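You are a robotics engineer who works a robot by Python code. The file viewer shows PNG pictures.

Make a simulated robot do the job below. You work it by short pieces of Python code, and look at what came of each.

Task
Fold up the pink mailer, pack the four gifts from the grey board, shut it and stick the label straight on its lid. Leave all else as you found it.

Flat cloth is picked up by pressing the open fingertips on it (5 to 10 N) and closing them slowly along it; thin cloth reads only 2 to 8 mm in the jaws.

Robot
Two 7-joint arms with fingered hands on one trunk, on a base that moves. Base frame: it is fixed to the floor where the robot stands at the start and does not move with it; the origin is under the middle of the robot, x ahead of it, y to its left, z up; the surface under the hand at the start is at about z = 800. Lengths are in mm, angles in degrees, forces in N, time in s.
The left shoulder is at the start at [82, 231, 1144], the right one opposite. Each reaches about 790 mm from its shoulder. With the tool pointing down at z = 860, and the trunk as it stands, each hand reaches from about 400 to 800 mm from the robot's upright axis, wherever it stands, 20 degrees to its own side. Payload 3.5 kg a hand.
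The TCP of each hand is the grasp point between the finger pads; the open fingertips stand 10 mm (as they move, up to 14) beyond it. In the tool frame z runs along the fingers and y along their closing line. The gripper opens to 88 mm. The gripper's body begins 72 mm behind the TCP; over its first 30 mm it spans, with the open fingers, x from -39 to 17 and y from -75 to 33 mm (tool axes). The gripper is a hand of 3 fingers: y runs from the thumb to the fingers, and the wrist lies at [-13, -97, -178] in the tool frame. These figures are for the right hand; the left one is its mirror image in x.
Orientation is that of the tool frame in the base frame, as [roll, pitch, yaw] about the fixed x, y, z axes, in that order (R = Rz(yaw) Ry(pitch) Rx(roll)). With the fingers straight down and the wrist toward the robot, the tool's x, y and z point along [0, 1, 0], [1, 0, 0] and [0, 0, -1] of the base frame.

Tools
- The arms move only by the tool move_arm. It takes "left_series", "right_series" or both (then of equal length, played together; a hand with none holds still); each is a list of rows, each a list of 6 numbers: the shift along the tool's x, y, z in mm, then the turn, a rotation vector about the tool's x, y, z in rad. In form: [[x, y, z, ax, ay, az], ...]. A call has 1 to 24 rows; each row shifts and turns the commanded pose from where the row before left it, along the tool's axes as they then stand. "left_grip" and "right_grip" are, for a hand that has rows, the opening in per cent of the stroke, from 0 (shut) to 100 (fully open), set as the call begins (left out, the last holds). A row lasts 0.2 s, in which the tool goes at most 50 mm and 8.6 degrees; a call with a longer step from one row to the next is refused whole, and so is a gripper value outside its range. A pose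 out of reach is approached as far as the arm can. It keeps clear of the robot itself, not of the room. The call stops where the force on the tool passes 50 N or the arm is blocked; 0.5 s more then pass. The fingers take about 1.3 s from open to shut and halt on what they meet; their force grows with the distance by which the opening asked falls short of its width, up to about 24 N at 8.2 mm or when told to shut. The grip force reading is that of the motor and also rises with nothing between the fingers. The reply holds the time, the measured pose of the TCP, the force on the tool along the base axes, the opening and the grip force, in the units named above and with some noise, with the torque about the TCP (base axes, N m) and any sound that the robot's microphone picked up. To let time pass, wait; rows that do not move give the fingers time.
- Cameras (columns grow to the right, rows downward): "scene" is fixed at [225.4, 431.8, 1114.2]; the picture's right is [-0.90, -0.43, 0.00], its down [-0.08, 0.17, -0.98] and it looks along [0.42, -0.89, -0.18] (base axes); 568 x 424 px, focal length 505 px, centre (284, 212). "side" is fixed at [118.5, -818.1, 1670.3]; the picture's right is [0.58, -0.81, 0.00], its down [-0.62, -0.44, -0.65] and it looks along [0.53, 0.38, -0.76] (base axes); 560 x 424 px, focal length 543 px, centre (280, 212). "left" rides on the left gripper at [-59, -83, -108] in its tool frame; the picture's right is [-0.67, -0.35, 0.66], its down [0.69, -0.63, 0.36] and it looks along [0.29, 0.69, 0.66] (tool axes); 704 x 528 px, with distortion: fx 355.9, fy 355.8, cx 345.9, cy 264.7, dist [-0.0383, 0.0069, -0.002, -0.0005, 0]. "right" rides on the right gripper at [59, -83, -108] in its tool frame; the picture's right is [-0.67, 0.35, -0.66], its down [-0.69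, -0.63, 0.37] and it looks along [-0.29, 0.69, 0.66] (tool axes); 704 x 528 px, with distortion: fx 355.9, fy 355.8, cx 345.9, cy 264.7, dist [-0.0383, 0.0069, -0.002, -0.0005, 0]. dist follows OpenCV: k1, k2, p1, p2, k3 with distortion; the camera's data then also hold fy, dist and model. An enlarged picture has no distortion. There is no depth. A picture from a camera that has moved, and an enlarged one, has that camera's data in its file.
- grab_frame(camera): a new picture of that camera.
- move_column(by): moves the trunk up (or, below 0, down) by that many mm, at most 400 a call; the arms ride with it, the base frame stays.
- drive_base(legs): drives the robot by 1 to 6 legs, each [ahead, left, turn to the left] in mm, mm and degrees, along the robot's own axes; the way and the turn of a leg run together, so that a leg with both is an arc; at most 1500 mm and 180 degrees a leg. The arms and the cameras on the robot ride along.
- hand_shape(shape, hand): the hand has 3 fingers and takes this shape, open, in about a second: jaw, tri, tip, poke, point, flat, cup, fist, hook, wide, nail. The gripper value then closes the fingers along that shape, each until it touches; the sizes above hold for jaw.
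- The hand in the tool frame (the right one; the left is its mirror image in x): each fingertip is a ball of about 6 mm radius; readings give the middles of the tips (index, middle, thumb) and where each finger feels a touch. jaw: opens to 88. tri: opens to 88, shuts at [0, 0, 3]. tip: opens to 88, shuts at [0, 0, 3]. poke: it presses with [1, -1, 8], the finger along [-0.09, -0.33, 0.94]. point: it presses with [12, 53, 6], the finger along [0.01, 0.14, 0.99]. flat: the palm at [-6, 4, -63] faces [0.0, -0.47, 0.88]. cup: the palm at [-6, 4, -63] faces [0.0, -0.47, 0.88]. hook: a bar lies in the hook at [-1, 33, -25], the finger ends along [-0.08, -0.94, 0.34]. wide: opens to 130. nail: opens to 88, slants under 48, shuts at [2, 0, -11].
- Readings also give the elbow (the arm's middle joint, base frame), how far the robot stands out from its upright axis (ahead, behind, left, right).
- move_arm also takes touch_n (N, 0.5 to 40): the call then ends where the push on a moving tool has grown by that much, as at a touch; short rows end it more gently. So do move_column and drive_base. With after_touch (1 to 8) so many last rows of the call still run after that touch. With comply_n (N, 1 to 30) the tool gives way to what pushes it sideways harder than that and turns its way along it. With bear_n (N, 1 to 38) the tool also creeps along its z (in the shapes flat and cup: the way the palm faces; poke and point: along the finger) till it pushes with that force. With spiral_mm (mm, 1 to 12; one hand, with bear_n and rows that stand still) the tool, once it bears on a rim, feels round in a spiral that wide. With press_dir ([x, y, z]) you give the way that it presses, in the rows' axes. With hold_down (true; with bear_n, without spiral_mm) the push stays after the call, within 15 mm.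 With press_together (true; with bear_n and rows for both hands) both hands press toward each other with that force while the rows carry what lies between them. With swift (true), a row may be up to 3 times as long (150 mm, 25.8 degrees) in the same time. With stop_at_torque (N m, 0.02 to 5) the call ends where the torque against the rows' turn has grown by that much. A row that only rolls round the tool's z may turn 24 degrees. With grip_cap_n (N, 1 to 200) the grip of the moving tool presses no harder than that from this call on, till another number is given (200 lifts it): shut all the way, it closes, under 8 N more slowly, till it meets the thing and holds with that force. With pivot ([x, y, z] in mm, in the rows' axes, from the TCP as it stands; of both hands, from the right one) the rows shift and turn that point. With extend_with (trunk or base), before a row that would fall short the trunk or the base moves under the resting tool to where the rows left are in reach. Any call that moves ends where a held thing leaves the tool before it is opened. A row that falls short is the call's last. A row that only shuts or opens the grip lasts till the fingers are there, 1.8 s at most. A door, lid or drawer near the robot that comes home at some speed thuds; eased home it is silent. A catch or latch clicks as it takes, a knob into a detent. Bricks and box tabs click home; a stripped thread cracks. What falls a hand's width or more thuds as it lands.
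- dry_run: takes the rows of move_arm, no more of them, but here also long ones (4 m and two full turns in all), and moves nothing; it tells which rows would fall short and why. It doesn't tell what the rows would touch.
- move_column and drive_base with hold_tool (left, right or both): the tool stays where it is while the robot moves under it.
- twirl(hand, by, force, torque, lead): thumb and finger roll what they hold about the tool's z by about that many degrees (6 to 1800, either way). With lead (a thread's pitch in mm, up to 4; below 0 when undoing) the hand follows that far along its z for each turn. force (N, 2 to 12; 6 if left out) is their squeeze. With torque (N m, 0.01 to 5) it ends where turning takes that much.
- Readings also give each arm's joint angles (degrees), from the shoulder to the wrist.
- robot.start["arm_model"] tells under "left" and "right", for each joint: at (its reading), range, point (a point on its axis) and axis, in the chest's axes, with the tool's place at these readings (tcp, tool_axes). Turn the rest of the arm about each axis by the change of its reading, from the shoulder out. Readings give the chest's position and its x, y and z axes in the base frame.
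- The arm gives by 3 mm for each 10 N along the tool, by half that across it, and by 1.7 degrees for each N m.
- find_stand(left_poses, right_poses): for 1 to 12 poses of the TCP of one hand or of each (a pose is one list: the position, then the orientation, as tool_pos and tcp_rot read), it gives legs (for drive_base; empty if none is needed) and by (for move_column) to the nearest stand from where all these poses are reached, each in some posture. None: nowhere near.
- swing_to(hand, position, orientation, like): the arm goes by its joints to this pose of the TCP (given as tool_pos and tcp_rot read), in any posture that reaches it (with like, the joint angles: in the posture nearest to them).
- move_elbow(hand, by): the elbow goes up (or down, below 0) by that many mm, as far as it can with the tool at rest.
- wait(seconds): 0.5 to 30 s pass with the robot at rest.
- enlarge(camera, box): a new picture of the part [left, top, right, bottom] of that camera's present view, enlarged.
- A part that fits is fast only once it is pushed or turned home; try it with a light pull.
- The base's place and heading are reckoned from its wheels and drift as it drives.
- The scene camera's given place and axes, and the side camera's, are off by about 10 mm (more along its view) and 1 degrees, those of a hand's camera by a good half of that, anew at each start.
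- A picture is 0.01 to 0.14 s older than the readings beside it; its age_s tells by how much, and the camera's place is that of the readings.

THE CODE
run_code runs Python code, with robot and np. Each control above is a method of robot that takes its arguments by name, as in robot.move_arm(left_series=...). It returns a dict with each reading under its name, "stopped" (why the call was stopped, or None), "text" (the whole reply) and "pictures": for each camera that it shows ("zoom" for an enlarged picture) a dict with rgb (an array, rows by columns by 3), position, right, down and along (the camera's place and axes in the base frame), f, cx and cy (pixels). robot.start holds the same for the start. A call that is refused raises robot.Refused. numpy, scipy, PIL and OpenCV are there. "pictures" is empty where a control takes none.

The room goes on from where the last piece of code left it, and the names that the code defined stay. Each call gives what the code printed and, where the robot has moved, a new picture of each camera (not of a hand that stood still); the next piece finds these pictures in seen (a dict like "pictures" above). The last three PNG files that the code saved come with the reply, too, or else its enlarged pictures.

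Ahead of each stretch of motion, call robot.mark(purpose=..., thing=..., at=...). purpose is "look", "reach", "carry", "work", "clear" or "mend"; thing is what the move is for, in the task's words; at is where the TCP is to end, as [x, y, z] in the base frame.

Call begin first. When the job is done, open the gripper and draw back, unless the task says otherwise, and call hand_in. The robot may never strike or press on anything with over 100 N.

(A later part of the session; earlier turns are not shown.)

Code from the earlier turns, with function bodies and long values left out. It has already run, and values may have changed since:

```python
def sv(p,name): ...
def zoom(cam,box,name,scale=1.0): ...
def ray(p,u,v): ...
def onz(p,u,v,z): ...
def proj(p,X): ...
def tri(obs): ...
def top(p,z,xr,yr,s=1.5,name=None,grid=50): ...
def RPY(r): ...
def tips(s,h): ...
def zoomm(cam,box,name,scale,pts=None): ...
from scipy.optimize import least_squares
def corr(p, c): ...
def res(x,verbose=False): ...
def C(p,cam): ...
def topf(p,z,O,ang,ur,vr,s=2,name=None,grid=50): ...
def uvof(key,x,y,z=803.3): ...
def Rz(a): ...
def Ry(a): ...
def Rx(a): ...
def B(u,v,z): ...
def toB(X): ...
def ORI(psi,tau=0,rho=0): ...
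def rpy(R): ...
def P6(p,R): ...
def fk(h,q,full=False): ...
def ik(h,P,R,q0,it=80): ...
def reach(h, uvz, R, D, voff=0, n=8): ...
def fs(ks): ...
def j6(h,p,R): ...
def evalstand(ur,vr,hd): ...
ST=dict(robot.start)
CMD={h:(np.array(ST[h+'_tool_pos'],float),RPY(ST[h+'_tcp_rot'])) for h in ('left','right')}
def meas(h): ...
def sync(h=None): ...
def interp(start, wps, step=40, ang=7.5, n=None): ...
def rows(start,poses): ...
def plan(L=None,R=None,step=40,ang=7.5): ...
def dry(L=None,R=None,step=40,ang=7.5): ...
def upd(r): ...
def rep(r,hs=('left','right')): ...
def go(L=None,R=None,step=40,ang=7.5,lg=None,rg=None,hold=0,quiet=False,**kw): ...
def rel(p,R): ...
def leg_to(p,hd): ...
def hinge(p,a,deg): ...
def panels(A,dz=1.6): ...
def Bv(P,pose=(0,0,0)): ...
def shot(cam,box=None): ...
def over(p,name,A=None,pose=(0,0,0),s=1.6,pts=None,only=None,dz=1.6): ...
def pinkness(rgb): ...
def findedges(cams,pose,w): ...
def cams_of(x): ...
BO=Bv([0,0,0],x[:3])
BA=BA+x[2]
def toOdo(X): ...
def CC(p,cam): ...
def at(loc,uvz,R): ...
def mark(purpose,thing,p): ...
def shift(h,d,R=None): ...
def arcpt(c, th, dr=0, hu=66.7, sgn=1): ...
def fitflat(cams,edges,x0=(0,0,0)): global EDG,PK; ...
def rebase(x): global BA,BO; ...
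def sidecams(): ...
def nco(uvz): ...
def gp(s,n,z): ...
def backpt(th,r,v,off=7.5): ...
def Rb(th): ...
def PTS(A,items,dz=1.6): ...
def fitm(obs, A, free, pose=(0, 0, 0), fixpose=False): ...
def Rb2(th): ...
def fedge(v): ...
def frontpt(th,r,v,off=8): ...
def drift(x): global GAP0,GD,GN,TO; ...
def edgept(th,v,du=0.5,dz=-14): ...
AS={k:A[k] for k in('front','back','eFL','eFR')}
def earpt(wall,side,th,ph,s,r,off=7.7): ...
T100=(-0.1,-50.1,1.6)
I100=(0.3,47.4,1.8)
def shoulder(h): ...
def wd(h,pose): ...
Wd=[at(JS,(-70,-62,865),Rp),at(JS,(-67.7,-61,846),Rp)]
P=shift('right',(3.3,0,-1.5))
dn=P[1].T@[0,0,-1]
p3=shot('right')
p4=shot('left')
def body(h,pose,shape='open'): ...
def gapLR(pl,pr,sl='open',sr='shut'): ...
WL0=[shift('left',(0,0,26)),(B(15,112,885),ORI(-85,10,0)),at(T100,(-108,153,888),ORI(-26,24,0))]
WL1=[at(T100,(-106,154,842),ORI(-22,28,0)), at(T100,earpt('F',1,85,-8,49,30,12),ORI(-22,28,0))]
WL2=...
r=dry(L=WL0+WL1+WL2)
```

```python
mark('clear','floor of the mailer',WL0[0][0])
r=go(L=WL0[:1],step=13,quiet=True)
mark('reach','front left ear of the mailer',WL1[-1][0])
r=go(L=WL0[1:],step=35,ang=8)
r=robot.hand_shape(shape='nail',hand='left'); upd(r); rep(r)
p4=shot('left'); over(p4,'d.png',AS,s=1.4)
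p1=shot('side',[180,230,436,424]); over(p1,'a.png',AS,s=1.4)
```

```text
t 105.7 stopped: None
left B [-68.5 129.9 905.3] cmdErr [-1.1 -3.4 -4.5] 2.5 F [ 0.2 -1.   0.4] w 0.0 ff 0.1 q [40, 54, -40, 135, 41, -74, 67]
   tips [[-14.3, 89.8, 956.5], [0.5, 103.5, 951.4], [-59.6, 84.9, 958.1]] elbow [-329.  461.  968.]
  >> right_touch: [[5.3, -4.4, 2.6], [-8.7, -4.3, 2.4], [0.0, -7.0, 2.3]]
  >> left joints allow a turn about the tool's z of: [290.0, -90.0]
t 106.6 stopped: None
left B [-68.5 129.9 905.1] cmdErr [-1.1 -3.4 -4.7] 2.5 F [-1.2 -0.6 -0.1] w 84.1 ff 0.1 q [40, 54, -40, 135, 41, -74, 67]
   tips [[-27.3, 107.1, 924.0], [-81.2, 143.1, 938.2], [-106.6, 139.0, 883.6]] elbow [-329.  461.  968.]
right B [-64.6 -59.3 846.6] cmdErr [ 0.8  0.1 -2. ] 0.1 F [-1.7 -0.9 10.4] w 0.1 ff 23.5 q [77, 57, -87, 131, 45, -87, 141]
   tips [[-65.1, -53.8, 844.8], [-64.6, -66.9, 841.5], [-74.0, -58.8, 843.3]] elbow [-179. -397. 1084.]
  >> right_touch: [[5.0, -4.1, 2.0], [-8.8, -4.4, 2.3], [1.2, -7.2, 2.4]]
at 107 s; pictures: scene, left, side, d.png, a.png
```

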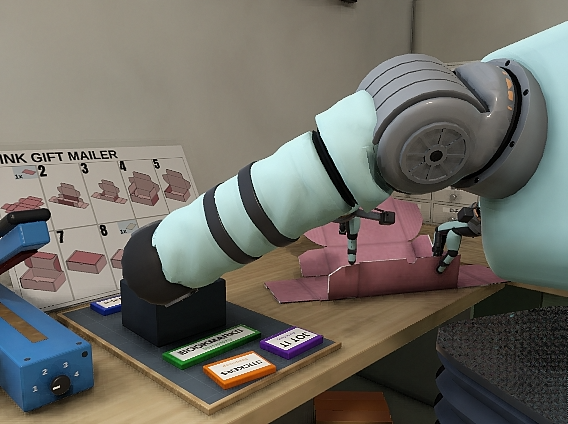

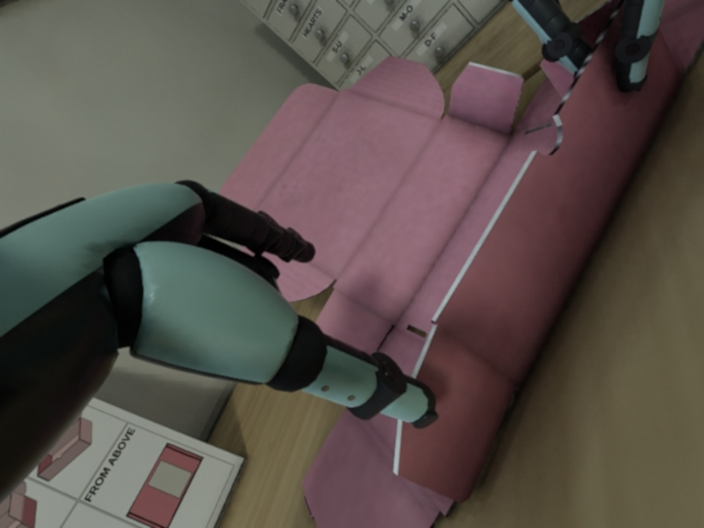

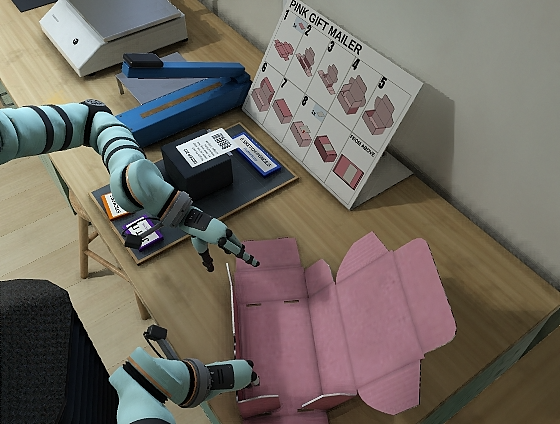

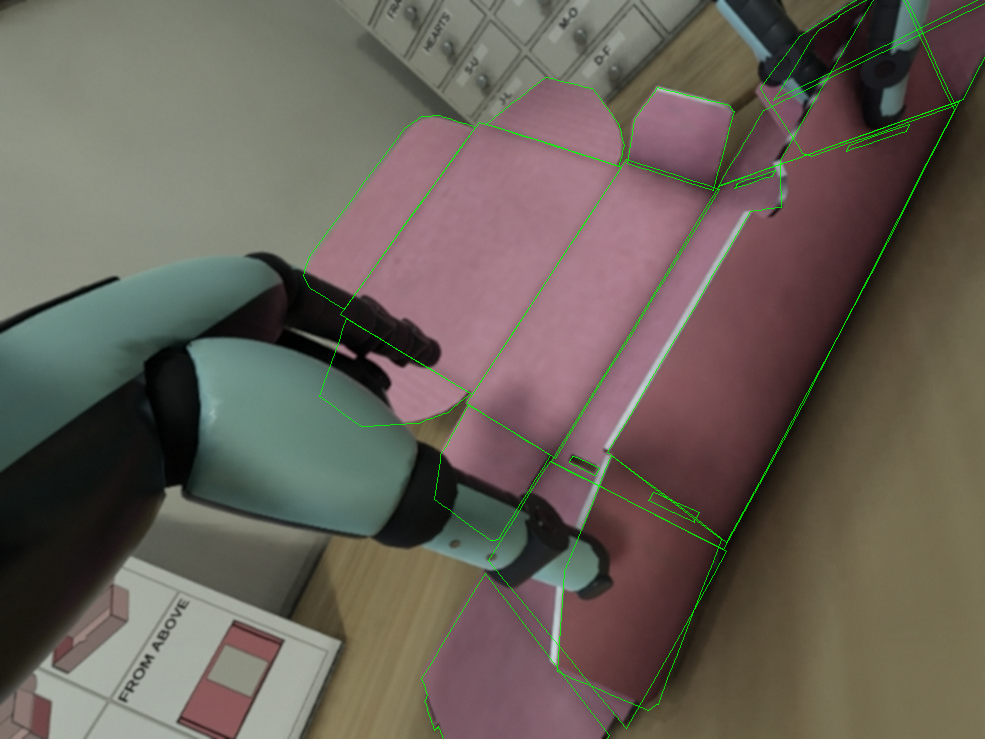

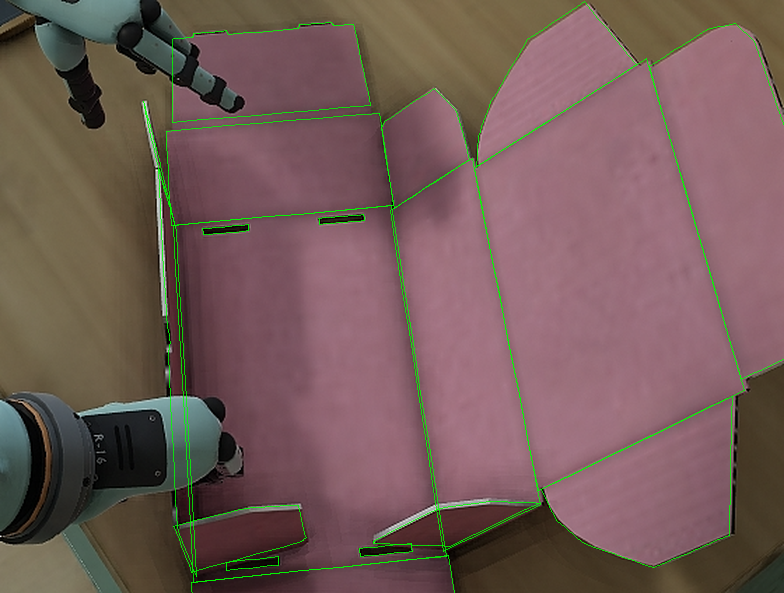

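```python
sync('left')
r=go(L=WL1,step=25,ang=6,quiet=True)
mark('work','front left ear of the mailer',WL2[-1][0])
r=go(L=WL2,step=17,ang=6); rep(r,['right'])
p4=shot('left'); over(p4,'d.png',{**AS,'eFL':166},s=1.4)
p3=shot('right'); over(p3,'c.png',{**AS,'eFL':166},s=1.4)
p1=shot('side',[180,230,436,424]); over(p1,'a.png',{**AS,'eFL':166},s=1.4)
```

```text
t 111.5 stopped: None
left B [-26.5  22.  855.8] cmdErr [ 2.7  0.9 -2.4] 0.1 F [ 0.3 -0.3  0.1] w 86.0 ff 0.0 q [70, 51, -77, 106, 54, -14, 27]
   tips [[-5.6, -18.3, 877.2], [-29.5, 44.5, 890.0], [-47.4, 60.2, 831.3]] elbow [-236.  421. 1044.]
  >> right_touch: [[5.7, -1.8, 4.3], [-8.2, -5.2, 5.4], [-0.4, -7.0, 0.9]]
  >> left joints allow a turn about the tool's z of: [170.0, -110.0]
t 111.5 stopped: None
right B [-63.8 -58.8 845.3] cmdErr [ 1.6  0.6 -3.3] 0.3 F [ 1.1  0.  10.5] w 0.1 ff 23.6 q [77, 57, -87, 131, 45, -88, 142]
   tips [[-63.0, -53.6, 843.5], [-66.2, -68.3, 840.7], [-73.4, -56.9, 842.1]] elbow [-178. -396. 1082.]
  >> right_touch: [[5.7, -1.8, 4.3], [-8.2, -5.2, 5.4], [-0.4, -7.0, 0.9]]
  >> left joints allow a turn about the tool's z of: [170.0, -110.0]
at 112 s; pictures: scene, left, side, d.png, c.png, a.png
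```

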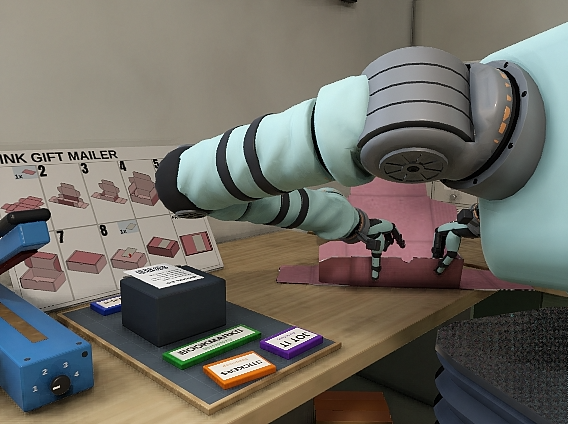

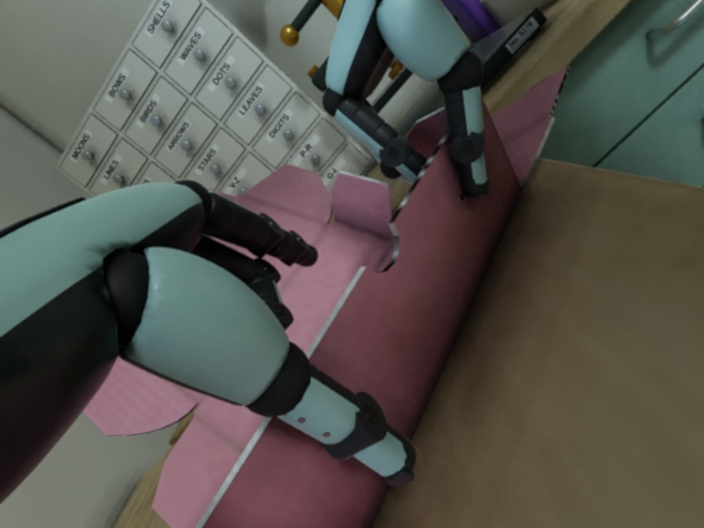

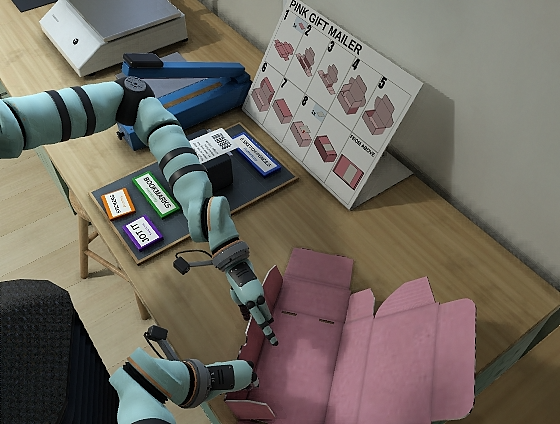

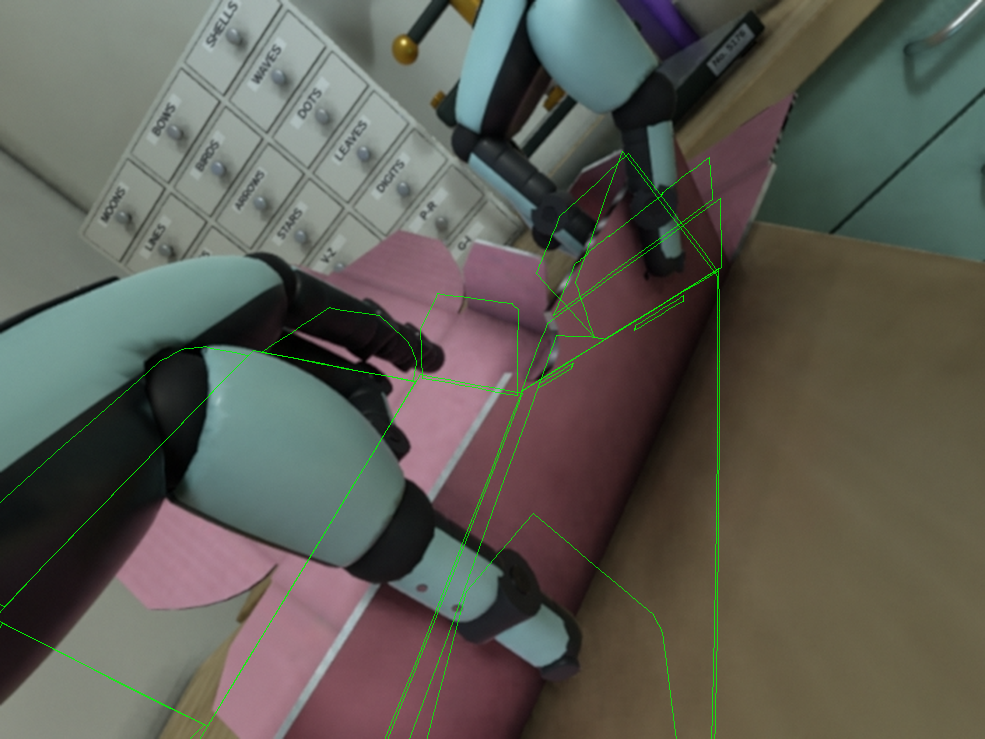

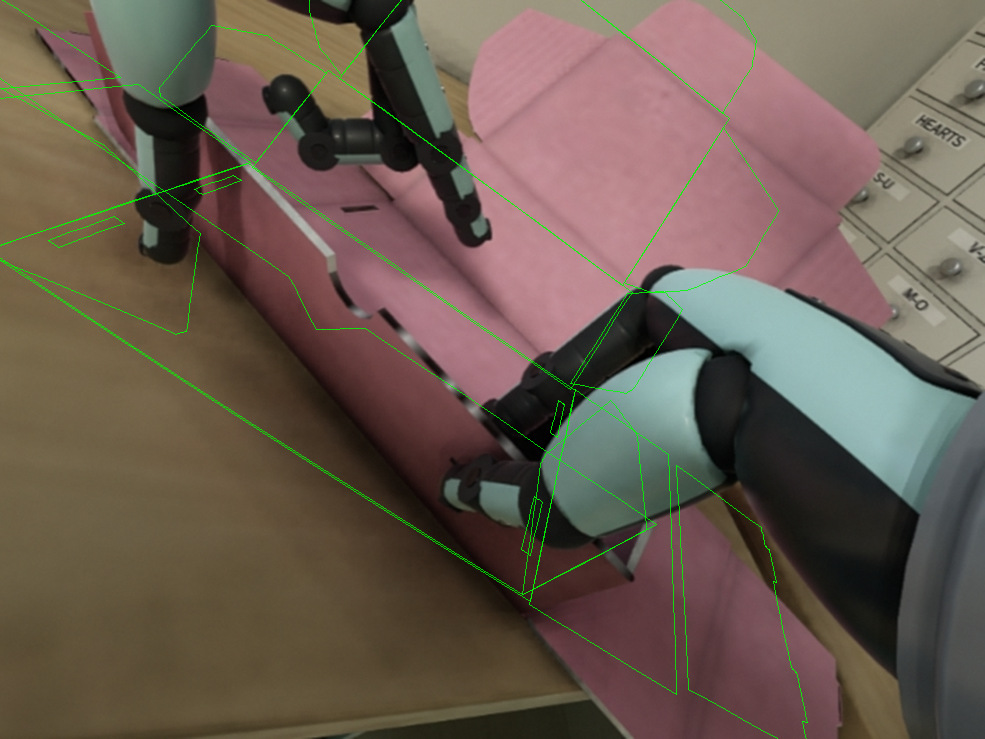

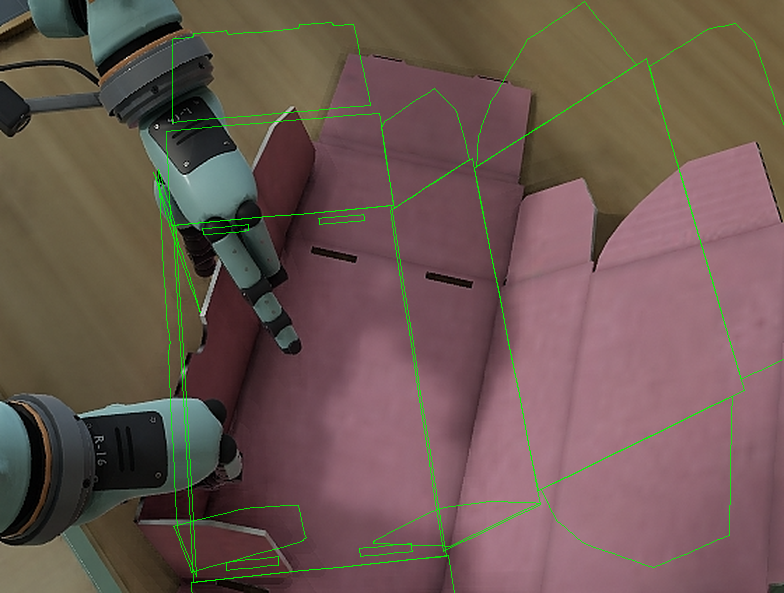

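```python
pS=shot('side',[180,200,480,424]); over(pS,'a.png',None,s=1.6)
pC=shot('scene',[255,165,555,389]); over(pC,'b.png',None,s=1.6)
print(pS['rgb'].shape,pC['rgb'].shape)
```

```text
(424, 560, 3) (424, 568, 3)
at 112 s; pictures: a.png, b.png
```

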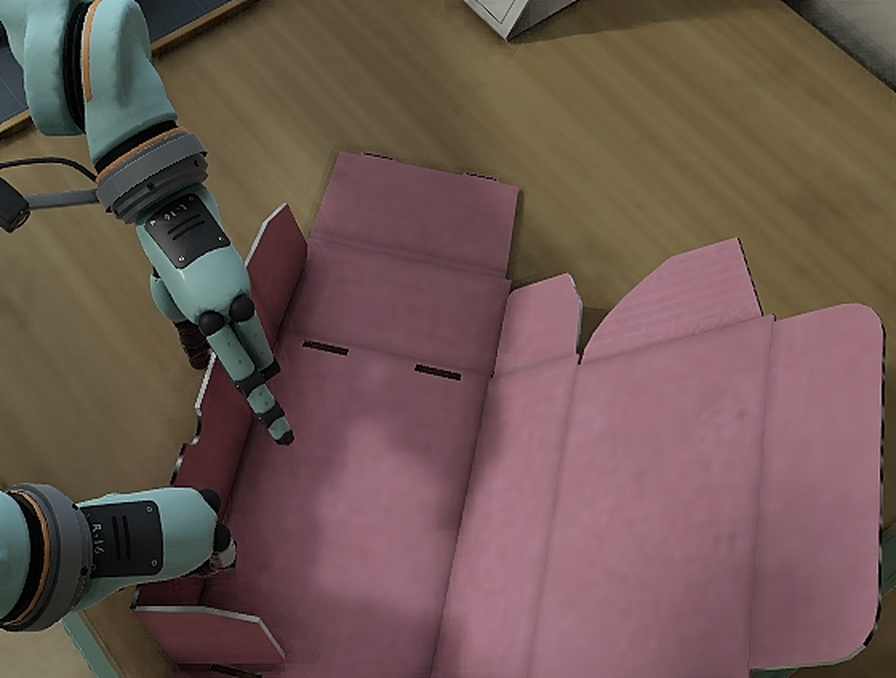

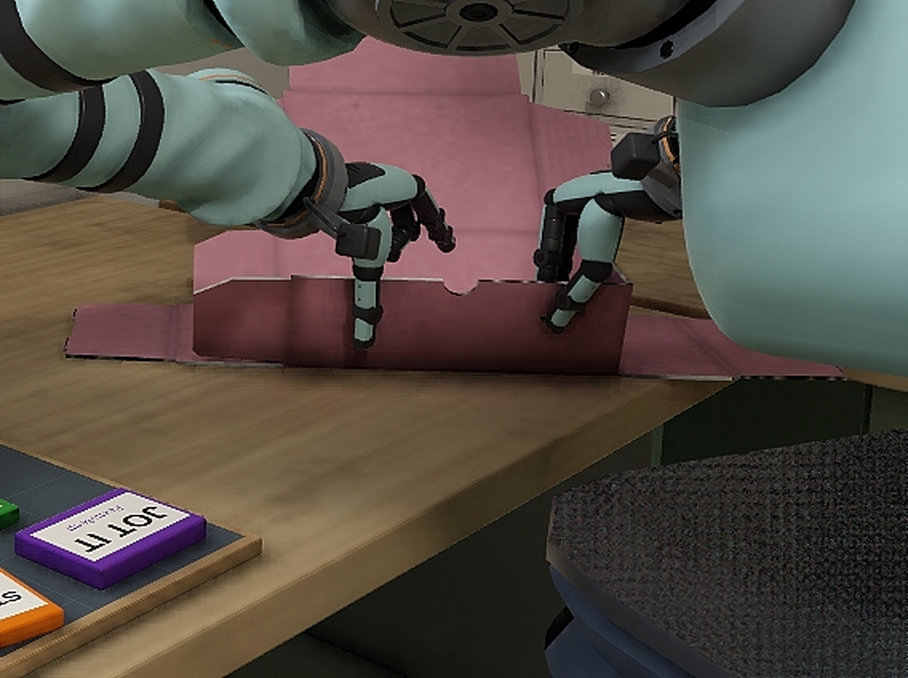

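```python
def fit6(obs,A,free,x0=(0,0,0,0,0,0),wt=0.05):
    def un(x): return {**A,**dict(zip(free,x[6:]))}
    def X(x,items):
        P=PTS(un(x),items)-[0,0,800]; M=Rz(x[2])@Ry(x[4])@Rx(x[3]); P=P@M.T+[x[0],x[1],800+x[5]]
        return BO+P@Rz(BA).T
    def rs(x):
        r=[]
        for p,s,l in obs:
            Q=X(x,[a for a,b in l]); d=np.linalg.norm(Q-p['position'],axis=1)[:,None]
            r+=list(((proj(p,Q)-np.array([b for a,b in l])/s)*d/p['f']).ravel())
        return np.r_[r,(x[:3]-x0[:3])*0.01,x[3:6]*wt,(x[6:]-[A.get(k,0) for k in free])*0.005]
    s=least_squares(rs,np.r_[x0,[A.get(k,0) for k in free]],loss='soft_l1')
    print('pose',s.x[:6].round(2).tolist(),{k:round(float(v),1) for k,v in zip(free,s.x[6:])},'res',np.abs(s.fun[:-6-len(free)]).reshape(-1,2).max(1).round(1).tolist())
    return s.x[:6],un(s.x)
obs=[(pS,1.6,[(('iL',-60.7,250.5),(340,152)),(('iL',60.7,250.5),(519,186)),(('floor',-35.35,101.55),(326,348)),(('floor',35.35,101.55),(438,372)),(('eFL',-117.5,167,0),(286,204)),(('eBL',117.5,167),(569,273)),(('wL',236.7,157),(738,238)),(('lid',265,98),(775,315)),(('front',-135.3,-105,0),(134,607)),(('eFR',-117.5,-167,0),(261,618))]),
(pC,1.6,[(('iL',-60.7,250.5),(65,355)),(('iL',60.7,250.5),(76,307)),(('front',-135.3,105,0),(291,277)),(('front',-135.3,-105,0),(632,284)),(('eFL',-117.5,167,0),(194,291)),(('iR',-60.7,-250.5),(838,376))]),
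(p3,1.4,[(('floor',35.35,101.55),(360,209)),(('iL',-60.7,250.5),(38,29)),(('front',-135.3,11.2,0),(331,256)),(('front',-135.3,-105,0),(631,577)),(('wL',236.7,157),(530,10)),(('wR',236.7,-157),(893,327))]),
(p4,1.4,[(('front',-135.3,11.2,0),(507,374)),(('iR',-60.7,-250.5),(795,95)),(('eBR',117.5,-167,0),(476,242))])]
x,A=fit6(obs,AS,['front','back','eFL','eFR','eBR','oL','oR'],(20,-20,-20,0,0,0))
```

```text
pose [26.86, -29.9, -20.0, 0.2, 0.36, 0.28] {'front': 72.8, 'back': 45.6, 'eFL': 4.2, 'eFR': 99.8, 'eBR': 82.2, 'oL': -0.9, 'oR': 0.0} res [1.3, 1.6, 0.6, 1.3, 0.8, 1.3, 0.4, 0.6, 0.6, 0.2, 0.5, 3.0, 1.4, 0.1, 0.6, 5.8, 0.4, 3.3, 0.4, 0.5, 2.4, 7.3, 0.5, 2.0, 0.5]
at 112 s; pictures: none, as the robot has not moved
```

```python
BO_old,BA_old=BO.copy(),BA
rebase(x[:3]); AS.update(front=72.8,back=46,eFL=4,eFR=99,eBR=82)
sync('left'); sync('right')
print('L tips',toB(tips(ST,'left')).round(0).tolist(),'R tips',toB(tips(ST,'right')).round(0).tolist())
pin=toB(tips(ST,'right')); pin=(pin[2]+(pin[0]+pin[1])/2)/2; print('pinch',pin)
E0=toB(toOdo([407.6,-290.8,800])); E1=toB(toOdo([261.8,-734.6,800])); print(E0,E1)
dP=Rz(20)@np.array([-13,0,0.])   # pinch shift in the present frame
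def bpose(t):
    a=12*t; o=pin+dP*t-Rz(a)@pin; return (o[0],o[1],a)
print(bpose(1))
def atp(loc,uvz,pose,psi,tau,rho=0):
    R=ORI(psi+pose[2],tau,rho); return (Bv(uvz,pose)-R@np.array(loc,float),R)
WA=[atp(I100,(-52,45,870),bpose(0),-42,16),atp(I100,(-66,74,854),bpose(0),-42,5)]
WB=[atp(I100,(-74.5,78,853),bpose(t),-42,5) for t in (0,0.33,0.66,1)]
WR=[shift('right',dP*t+np.array([0,0,3.5])) for t in (0,0.33,0.66,1)]
for w in WA+WB: print(toB(w[0]+w[1]@T100).round(0),toB(w[0]+w[1]@I100).round(0),round(wd('left',w)),gapLR(w,CMD['right']))
r=dry(L=WA+WB)
```

```text
L tips [[-34.0, -0.0, 877.0], [-78.0, 51.0, 890.0], [-101.0, 59.0, 831.0]] R tips [[-76.0, -53.0, 843.0], [-74.0, -68.0, 841.0], [-85.0, -60.0, 842.0]]
pinch [-80.1 -60.  842.1]
[-312.7   65.1  800. ] [  47.2 -232.7  800. ]
(np.float64(-26.450091858829026), np.float64(10.90125624140964), 12)
[-122.  107.  843.] [-52.  45. 870.] 406 (77, (np.int64(6), np.int64(7)))
[-138.  139.  846.] [-66.  74. 854.] 410 (107, (np.int64(6), np.int64(7)))
[-147.  143.  845.] [-74.  78. 853.] 404 (112, (np.int64(6), np.int64(7)))
[-165.  136.  845.] [-88.  77. 853.] 382 (112, (np.int64(6), np.int64(6)))
[-182.  129.  845.] [-102.   75.  853.] 360 (112, (np.int64(6), np.int64(6)))
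[-200.  120.  845.] [-116.   72.  853.] 339 (113, (np.int64(6), np.int64(6)))
every row is in reach
left fingertips at the last pose, as now bent (base frame): [[473.0, -486.0, 854.0], [492.0, -432.0, 892.0], [492.0, -388.0, 847.0]]
at 112 s; pictures: scene, side
```

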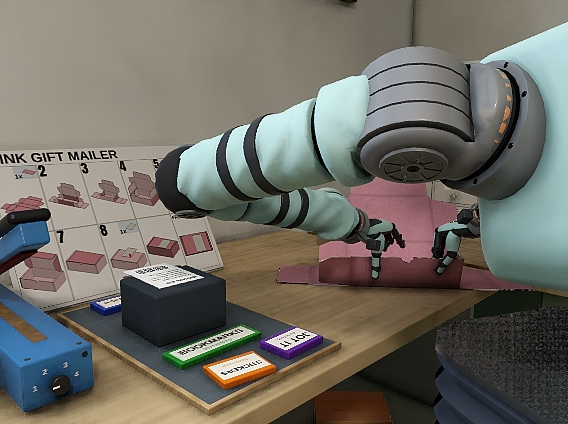

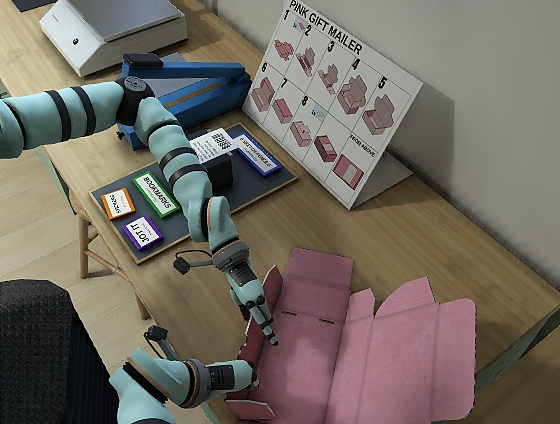

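```python
WA=[atp(I100,(-52,45,873),bpose(0),-42,16),atp(I100,(-67,74,858),bpose(0),-42,6)]
WB=[atp(I100,(-76,78,857.5),bpose(t),-42,6) for t in (0,0.33,0.66,1)]
mark('mend','the mailer, swung out of place',WB[-1][0])
r=go(L=WA,R=[shift('right',(0,0,3))],step=28,ang=7,quiet=True)
r=go(L=WB,R=[WR[-1]],step=12,ang=5)
p4=shot('left'); over(p4,'d.png',AS,pose=bpose(1),s=1.4)
p3=shot('right'); over(p3,'c.png',AS,pose=bpose(1),s=1.4)
p1=shot('side',[180,230,436,424]); over(p1,'a.png',AS,pose=bpose(1),s=1.4)
```

```text
t 115.4 stopped: None
left B [-159.8   95.2  856.9] cmdErr [-1.7  0.4  2.6] 0.4 F [ 0.1  0.7 -0.5] w 86.2 ff 0.0 q [89, 66, -96, 125, 54, -36, 59]
   tips [[-116.8, 69.4, 859.4], [-161.4, 105.5, 896.6], [-202.9, 119.8, 850.8]] elbow [-423.  361. 1147.]
right B [-86.  -63.3 845.2] cmdErr [ 1.5 -0.7 -3.6] 0.2 F [ 1.4 -0.3  3.5] w 0.1 ff 24.0 q [76, 57, -87, 133, 45, -91, 143]
   tips [[-88.6, -59.6, 844.9], [-83.4, -69.9, 840.2], [-96.3, -67.8, 841.3]] elbow [ -68. -412. 1077.]
  >> right_touch: [[4.8, -4.2, 3.3], [-7.7, -3.8, 3.3], [-1.7, -7.1, 1.8]]
  >> left joints allow a turn about the tool's z of: [10.0, -80.0]
  >> right joints allow a turn about the tool's z of: [30.0, -340.0]
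at 115 s; pictures: scene, right, left, side, d.png, c.png, a.png
```

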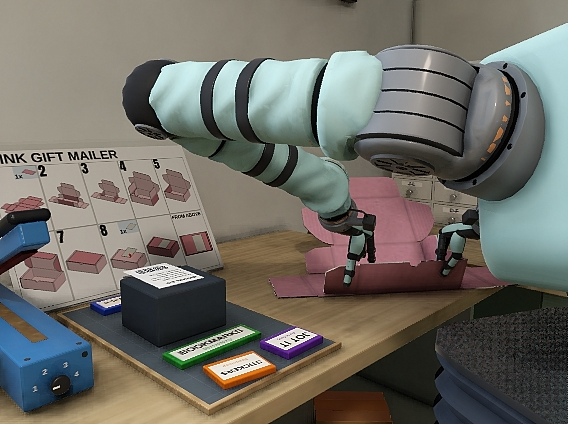

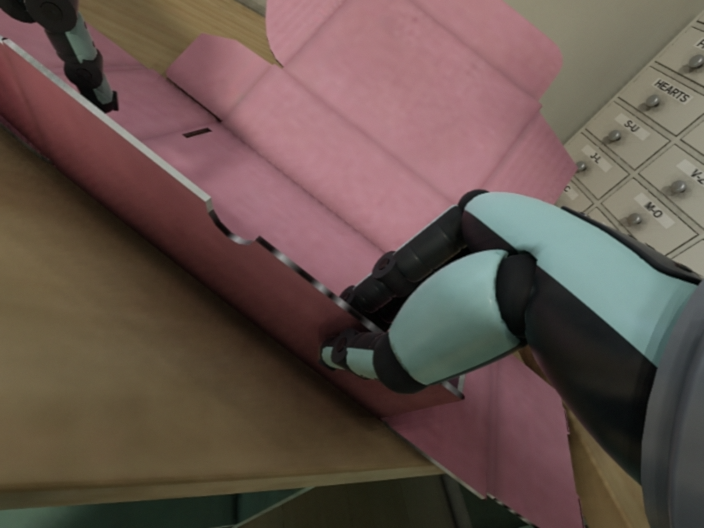

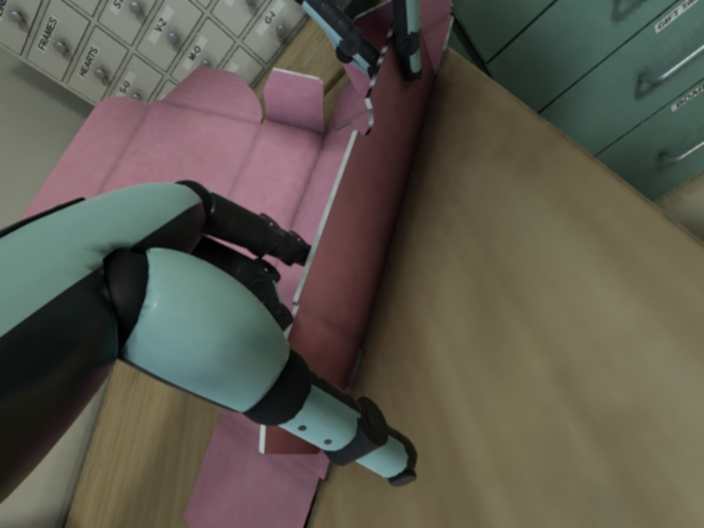

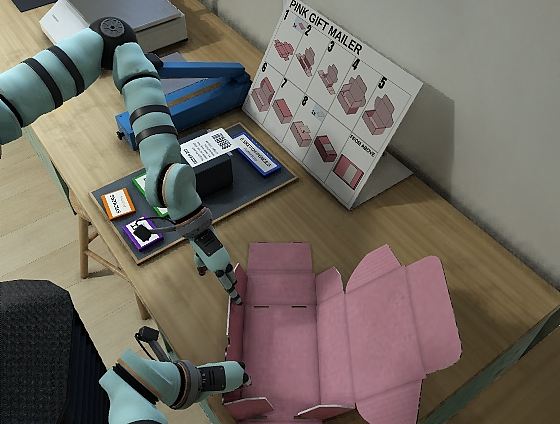

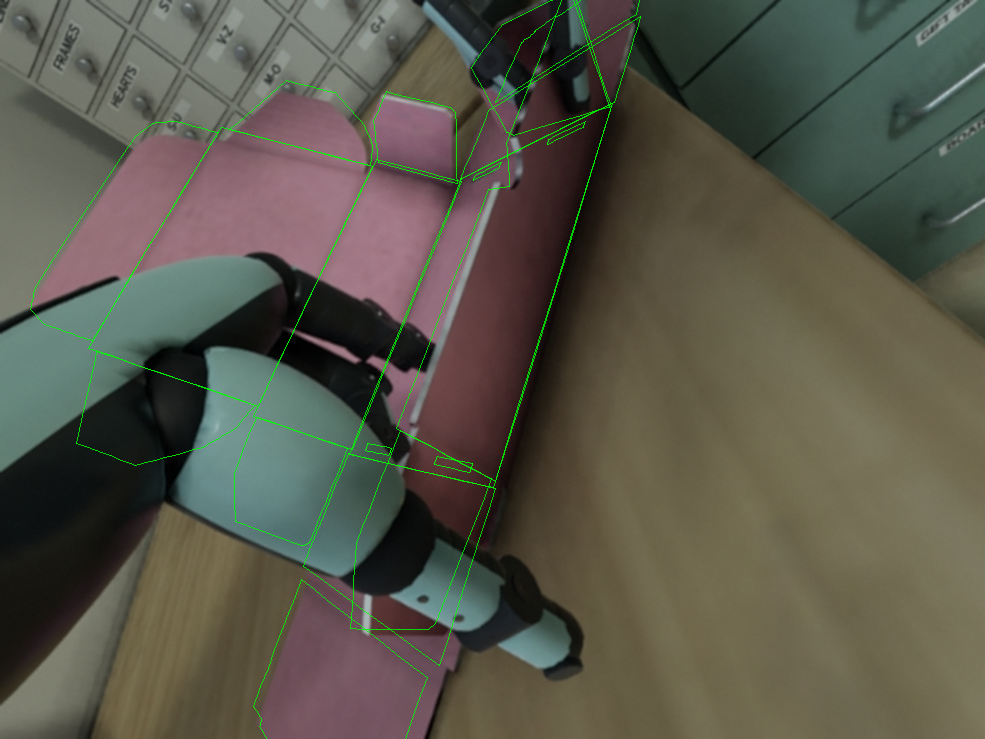

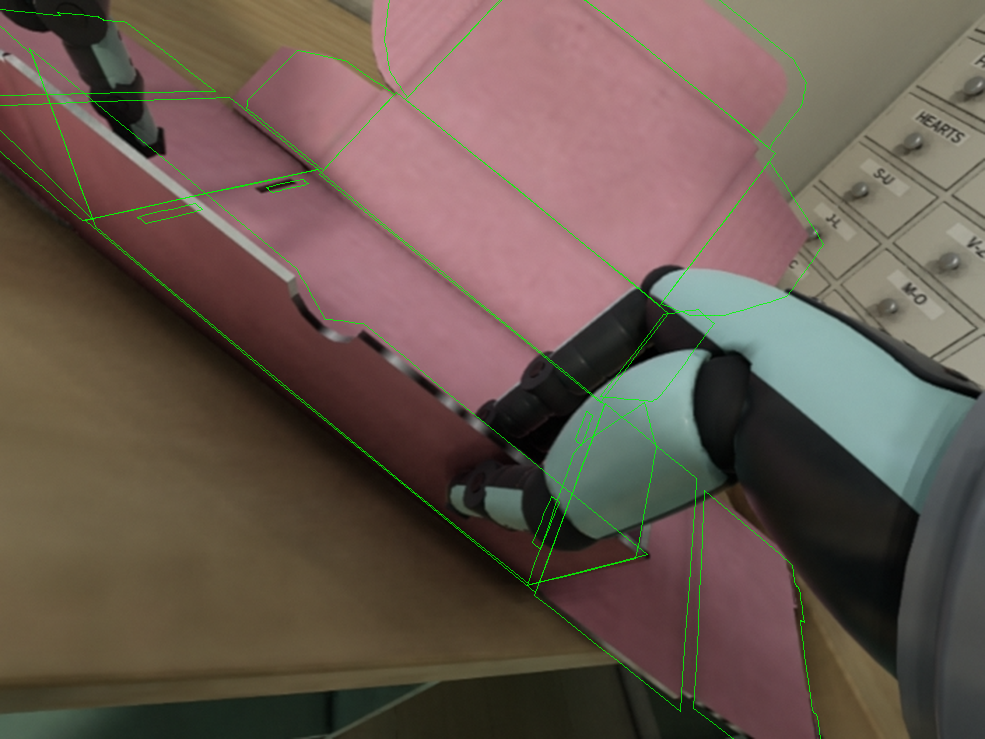

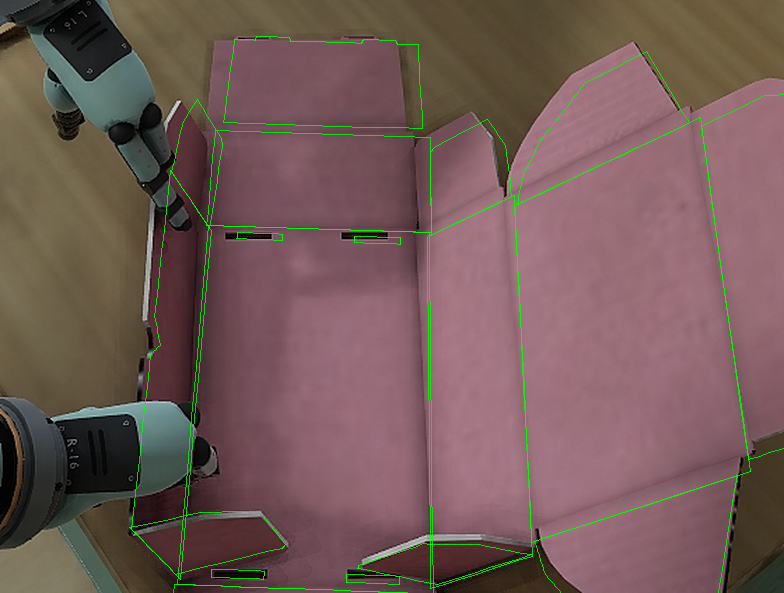

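```python
obs=[(p1,1.4,[(('iL',-60.7,250.5),(214,41)),(('iL',60.7,250.5),(399,41)),(('floor',-35.35,101.55),(248,236)),(('floor',35.35,101.55),(365,236)),(('floor',-35.35,-101.55),(239,573)),(('eFL',-117.5,167,0),(179,101)),(('eBL',117.5,167),(471,113)),(('wL',236.7,157),(634,42)),(('lid',265,98),(692,108)),(('lid',265,-98),(754,452)),(('front',-135.3,-105,0),(132,528)),(('eFR',-117.5,-167,0),(261,513))]),
(p3,1.4,[(('floor',35.35,101.55),(276,185)),(('front',-135.3,11.2,0),(293,277)),(('front',-135.3,-105,0),(647,555)),(('front',-135.3,105,0),(8,56)),(('eBL',117.5,167),(283,47))]),
(p4,1.4,[(('front',-135.3,11.2,0),(497,184)),(('front',-135.3,105,0),(413,423)),(('eFL',-117.5,167,0),(367,633)),(('eBR',117.5,-167,0),(383,97))])]
x,A=fit6(obs,AS,['front','back','eFL','eFR','eBR'],(-30,12,14,0,0,0),wt=1)
over(p1,'a.png',A,pose=x[:3],s=1.4)
p2=shot('scene',[255,165,555,389]); over(p2,'b.png',A,pose=x[:3],s=1.4)
```

```text
pose [-29.9, 11.43, 14.13, -0.11, -0.13, -0.11] {'front': 74.4, 'back': 44.4, 'eFL': 4.1, 'eFR': 99.6, 'eBR': 82.6} res [1.1, 0.2, 0.3, 0.3, 0.7, 1.5, 1.2, 0.6, 0.8, 1.7, 2.5, 0.9, 0.6, 0.3, 1.6, 1.3, 1.5, 0.2, 0.5, 0.9, 0.5]
at 115 s; pictures: a.png, b.png
```

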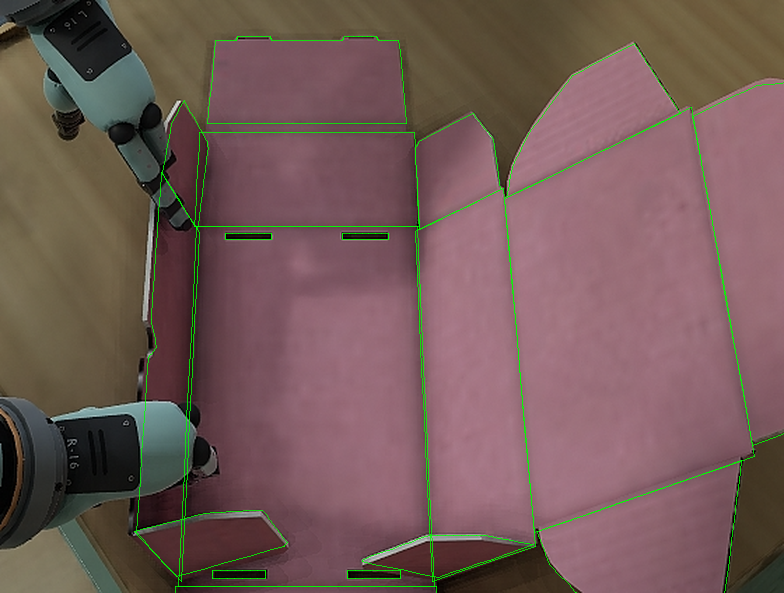

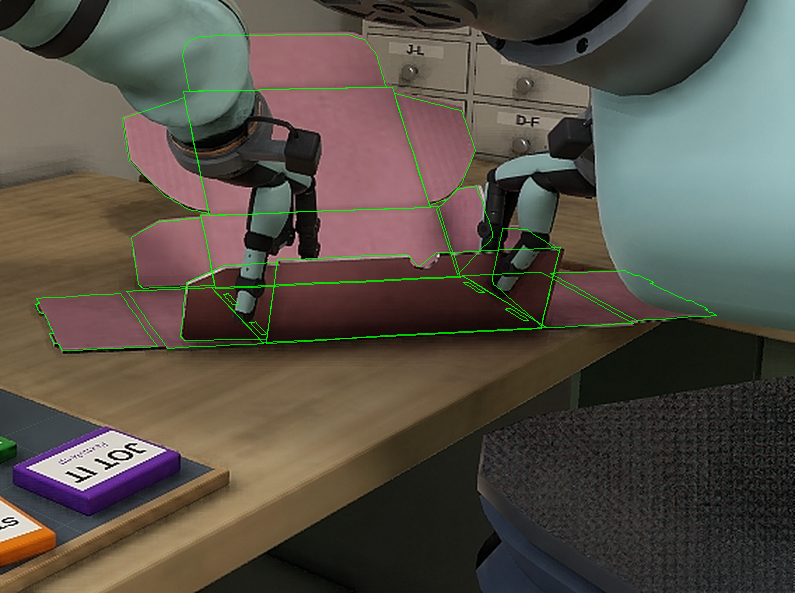

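```python
rebase(x[:3]); AS.update(front=71,back=44.5,eFL=4,eFR=99.6,eBR=82.6)
sync('left'); sync('right')
print('L',toB(tips(ST,'left')).round(0).tolist(),'R',toB(tips(ST,'right')).round(0).tolist())
Rh=ORI(33,3,10)
WR=[shift('right',(-6,0,20)),shift('right',(-4,2,44)),at((0,0,3),(-30,-48,888),ORI(20,5,12)),at((0,0,3),(14,-40,862),Rh),at((0,0,3),(20,-38,816),Rh)]
WL=[at(T100,(-120,152,848),ORI(-33,20,0)), at(T100,earpt('F',1,71,4,49,30,15),ORI(-23,28,0))]
for w in WR: print(toB(w[0]).round(0),round(wd('right',w)),gapLR(WL[-1],w))
WL2=[at(T100,earpt('F',1,72+10*max(0,np.cos(np.radians(ph)))+3*(ph>60),ph,49,30),ORI(-np.interp(ph,[0,90,135,170],[24,48,58,62]),28,0)) for ph in (10,28,45,65,85,105,125,145,157,168)]
for w in WL2: print(toB(w[0]+w[1]@T100).round(0),toB(w[0]+w[1]@I100).round(0),round(wd('left',w)),gapLR(w,WR[-1]))
r=dry(L=WL,R=WR)
```

```text
L [[-70.0, 77.0, 859.0], [-105.0, 123.0, 897.0], [-141.0, 147.0, 851.0]] R [[-74.0, -55.0, 845.0], [-72.0, -66.0, 840.0], [-84.0, -61.0, 841.0]]
[-79. -59. 865.] 288 (128, (np.int64(0), np.int64(0)))
[-77. -57. 889.] 284 (136, (np.int64(0), np.int64(0)))
[-30. -49. 891.] 341 (148, (np.int64(6), np.int64(7)))
[ 14. -41. 865.] 405 (135, (np.int64(6), np.int64(7)))
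[ 20. -39. 819.] 423 (136, (np.int64(6), np.int64(7)))
[-70. 155. 832.] [  7. 116. 877.] 359 (128, (np.int64(6), np.int64(7)))
[-55. 152. 834.] [ 18. 107. 879.] 376 (117, (np.int64(6), np.int64(7)))
[-44. 145. 837.] [ 26.  95. 882.] 391 (105, (np.int64(6), np.int64(7)))
[-32. 133. 839.] [ 33.  76. 884.] 408 (87, (np.int64(6), np.int64(4)))
[-27. 117. 843.] [ 32.  55. 888.] 419 (66, (np.int64(6), np.int64(4)))
[-27. 100. 843.] [ 27.  33. 889.] 426 (45, (np.int64(6), np.int64(4)))
[-31.  83. 842.] [ 17.  12. 888.] 430 (29, (np.int64(6), np.int64(4)))
[-41.  69. 840.] [  3.  -4. 885.] 428 (24, (np.int64(6), np.int64(4)))
[-49.  63. 837.] [ -6. -12. 883.] 424 (23, (np.int64(6), np.int64(3)))
[-57.  59. 835.] [-16. -17. 881.] 420 (25, (np.int64(6), np.int64(3)))
every row is in reach
left fingertips at the last pose, as now bent (base frame): [[543.0, -515.0, 872.0], [540.0, -447.0, 884.0], [528.0, -427.0, 826.0]]
right fingertips at the last pose, as now bent (base frame): [[429.0, -617.0, 817.0], [424.0, -629.0, 813.0], [417.0, -619.0, 815.0]]
at 115 s; pictures: scene, side
```

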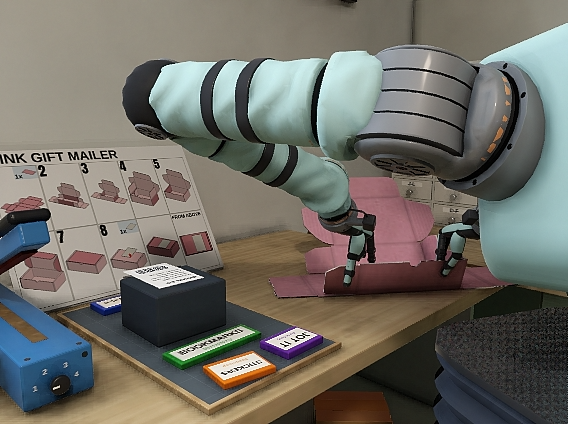

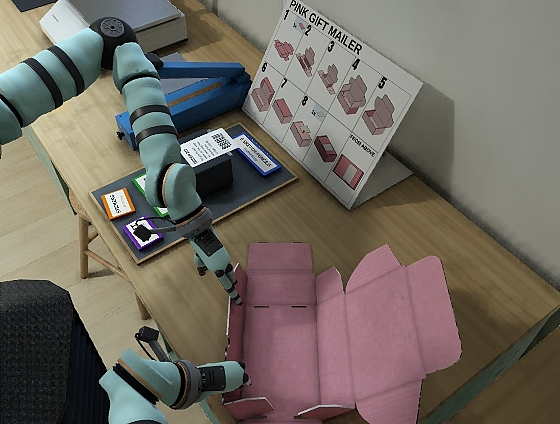

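```python
WR[-1]=at((0,0,3),(20,-39,817),Rh)
mark('reach','floor of the mailer',WR[-1][0])
r=go(R=[CMD['right']],rg=32,quiet=True)
r=go(L=WL,R=WR,step=22,ang=6)
sync('right')
mark('work','floor of the mailer',shift('right',(0,0,-8))[0])
zt=toB(tips(ST,'right'))[:,2].min()
P=shift('right',(0,0,809-zt-2)); dn=P[1].T@[0,0,-1]
r=go(R=[P],hold=6,bear_n=20,press_dir=[float(a) for a in dn],hold_down=True)
p4=shot('left'); over(p4,'d.png',AS,s=1.4)
p1=shot('side',[180,230,436,424]); over(p1,'a.png',AS,s=1.4)
```

```text
t 120.6 stopped: None
left B [-47.2 136.9 849.9] cmdErr [ 0.1 -1.1 -1.3] 0.5 F [0.2 1.1 0.1] w 86.2 ff 0.0 q [55, 62, -69, 122, 11, -46, 89]
   tips [[-5.9, 118.4, 871.7], [-63.5, 153.0, 883.9], [-87.1, 153.7, 825.1]] elbow [-355.  453. 1032.]
right B [ 18.8 -37.7 819.3] cmdErr [-1.4  1.9 -0.7] 0.6 F [ 1.1  0.1 -0.1] w 27.8 ff 0.1 q [82, 55, -88, 104, 57, -44, 82]
   tips [[31.9, -22.7, 818.6], [40.6, -32.8, 816.3], [1.4, -48.6, 815.6]] elbow [-133. -387. 1100.]
  >> left joints allow a turn about the tool's z of: [290.0, -120.0]
  >> right joints allow a turn about the tool's z of: [80.0, -20.0]
t 122.5 stopped: None
right B [ 17.3 -39.4 814.8] cmdErr [-1.5 -1.7  4.1] 0.5 F [-3.4 -3.8 21.1] w 28.8 ff 1.8 q [81, 54, -89, 102, 57, -43, 80]
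   tips [[27.6, -25.2, 814.3], [37.6, -35.5, 811.1], [0.3, -50.4, 812.7]] elbow [-131. -382. 1096.]
  >> right_touch: [-, [-12.0, 16.7, 8.9], [-5.2, -21.7, 8.8]]
  >> right joints allow a turn about the tool's z of: [80.0, -20.0]
at 122 s; pictures: scene, right, left, side, d.png, a.png
```

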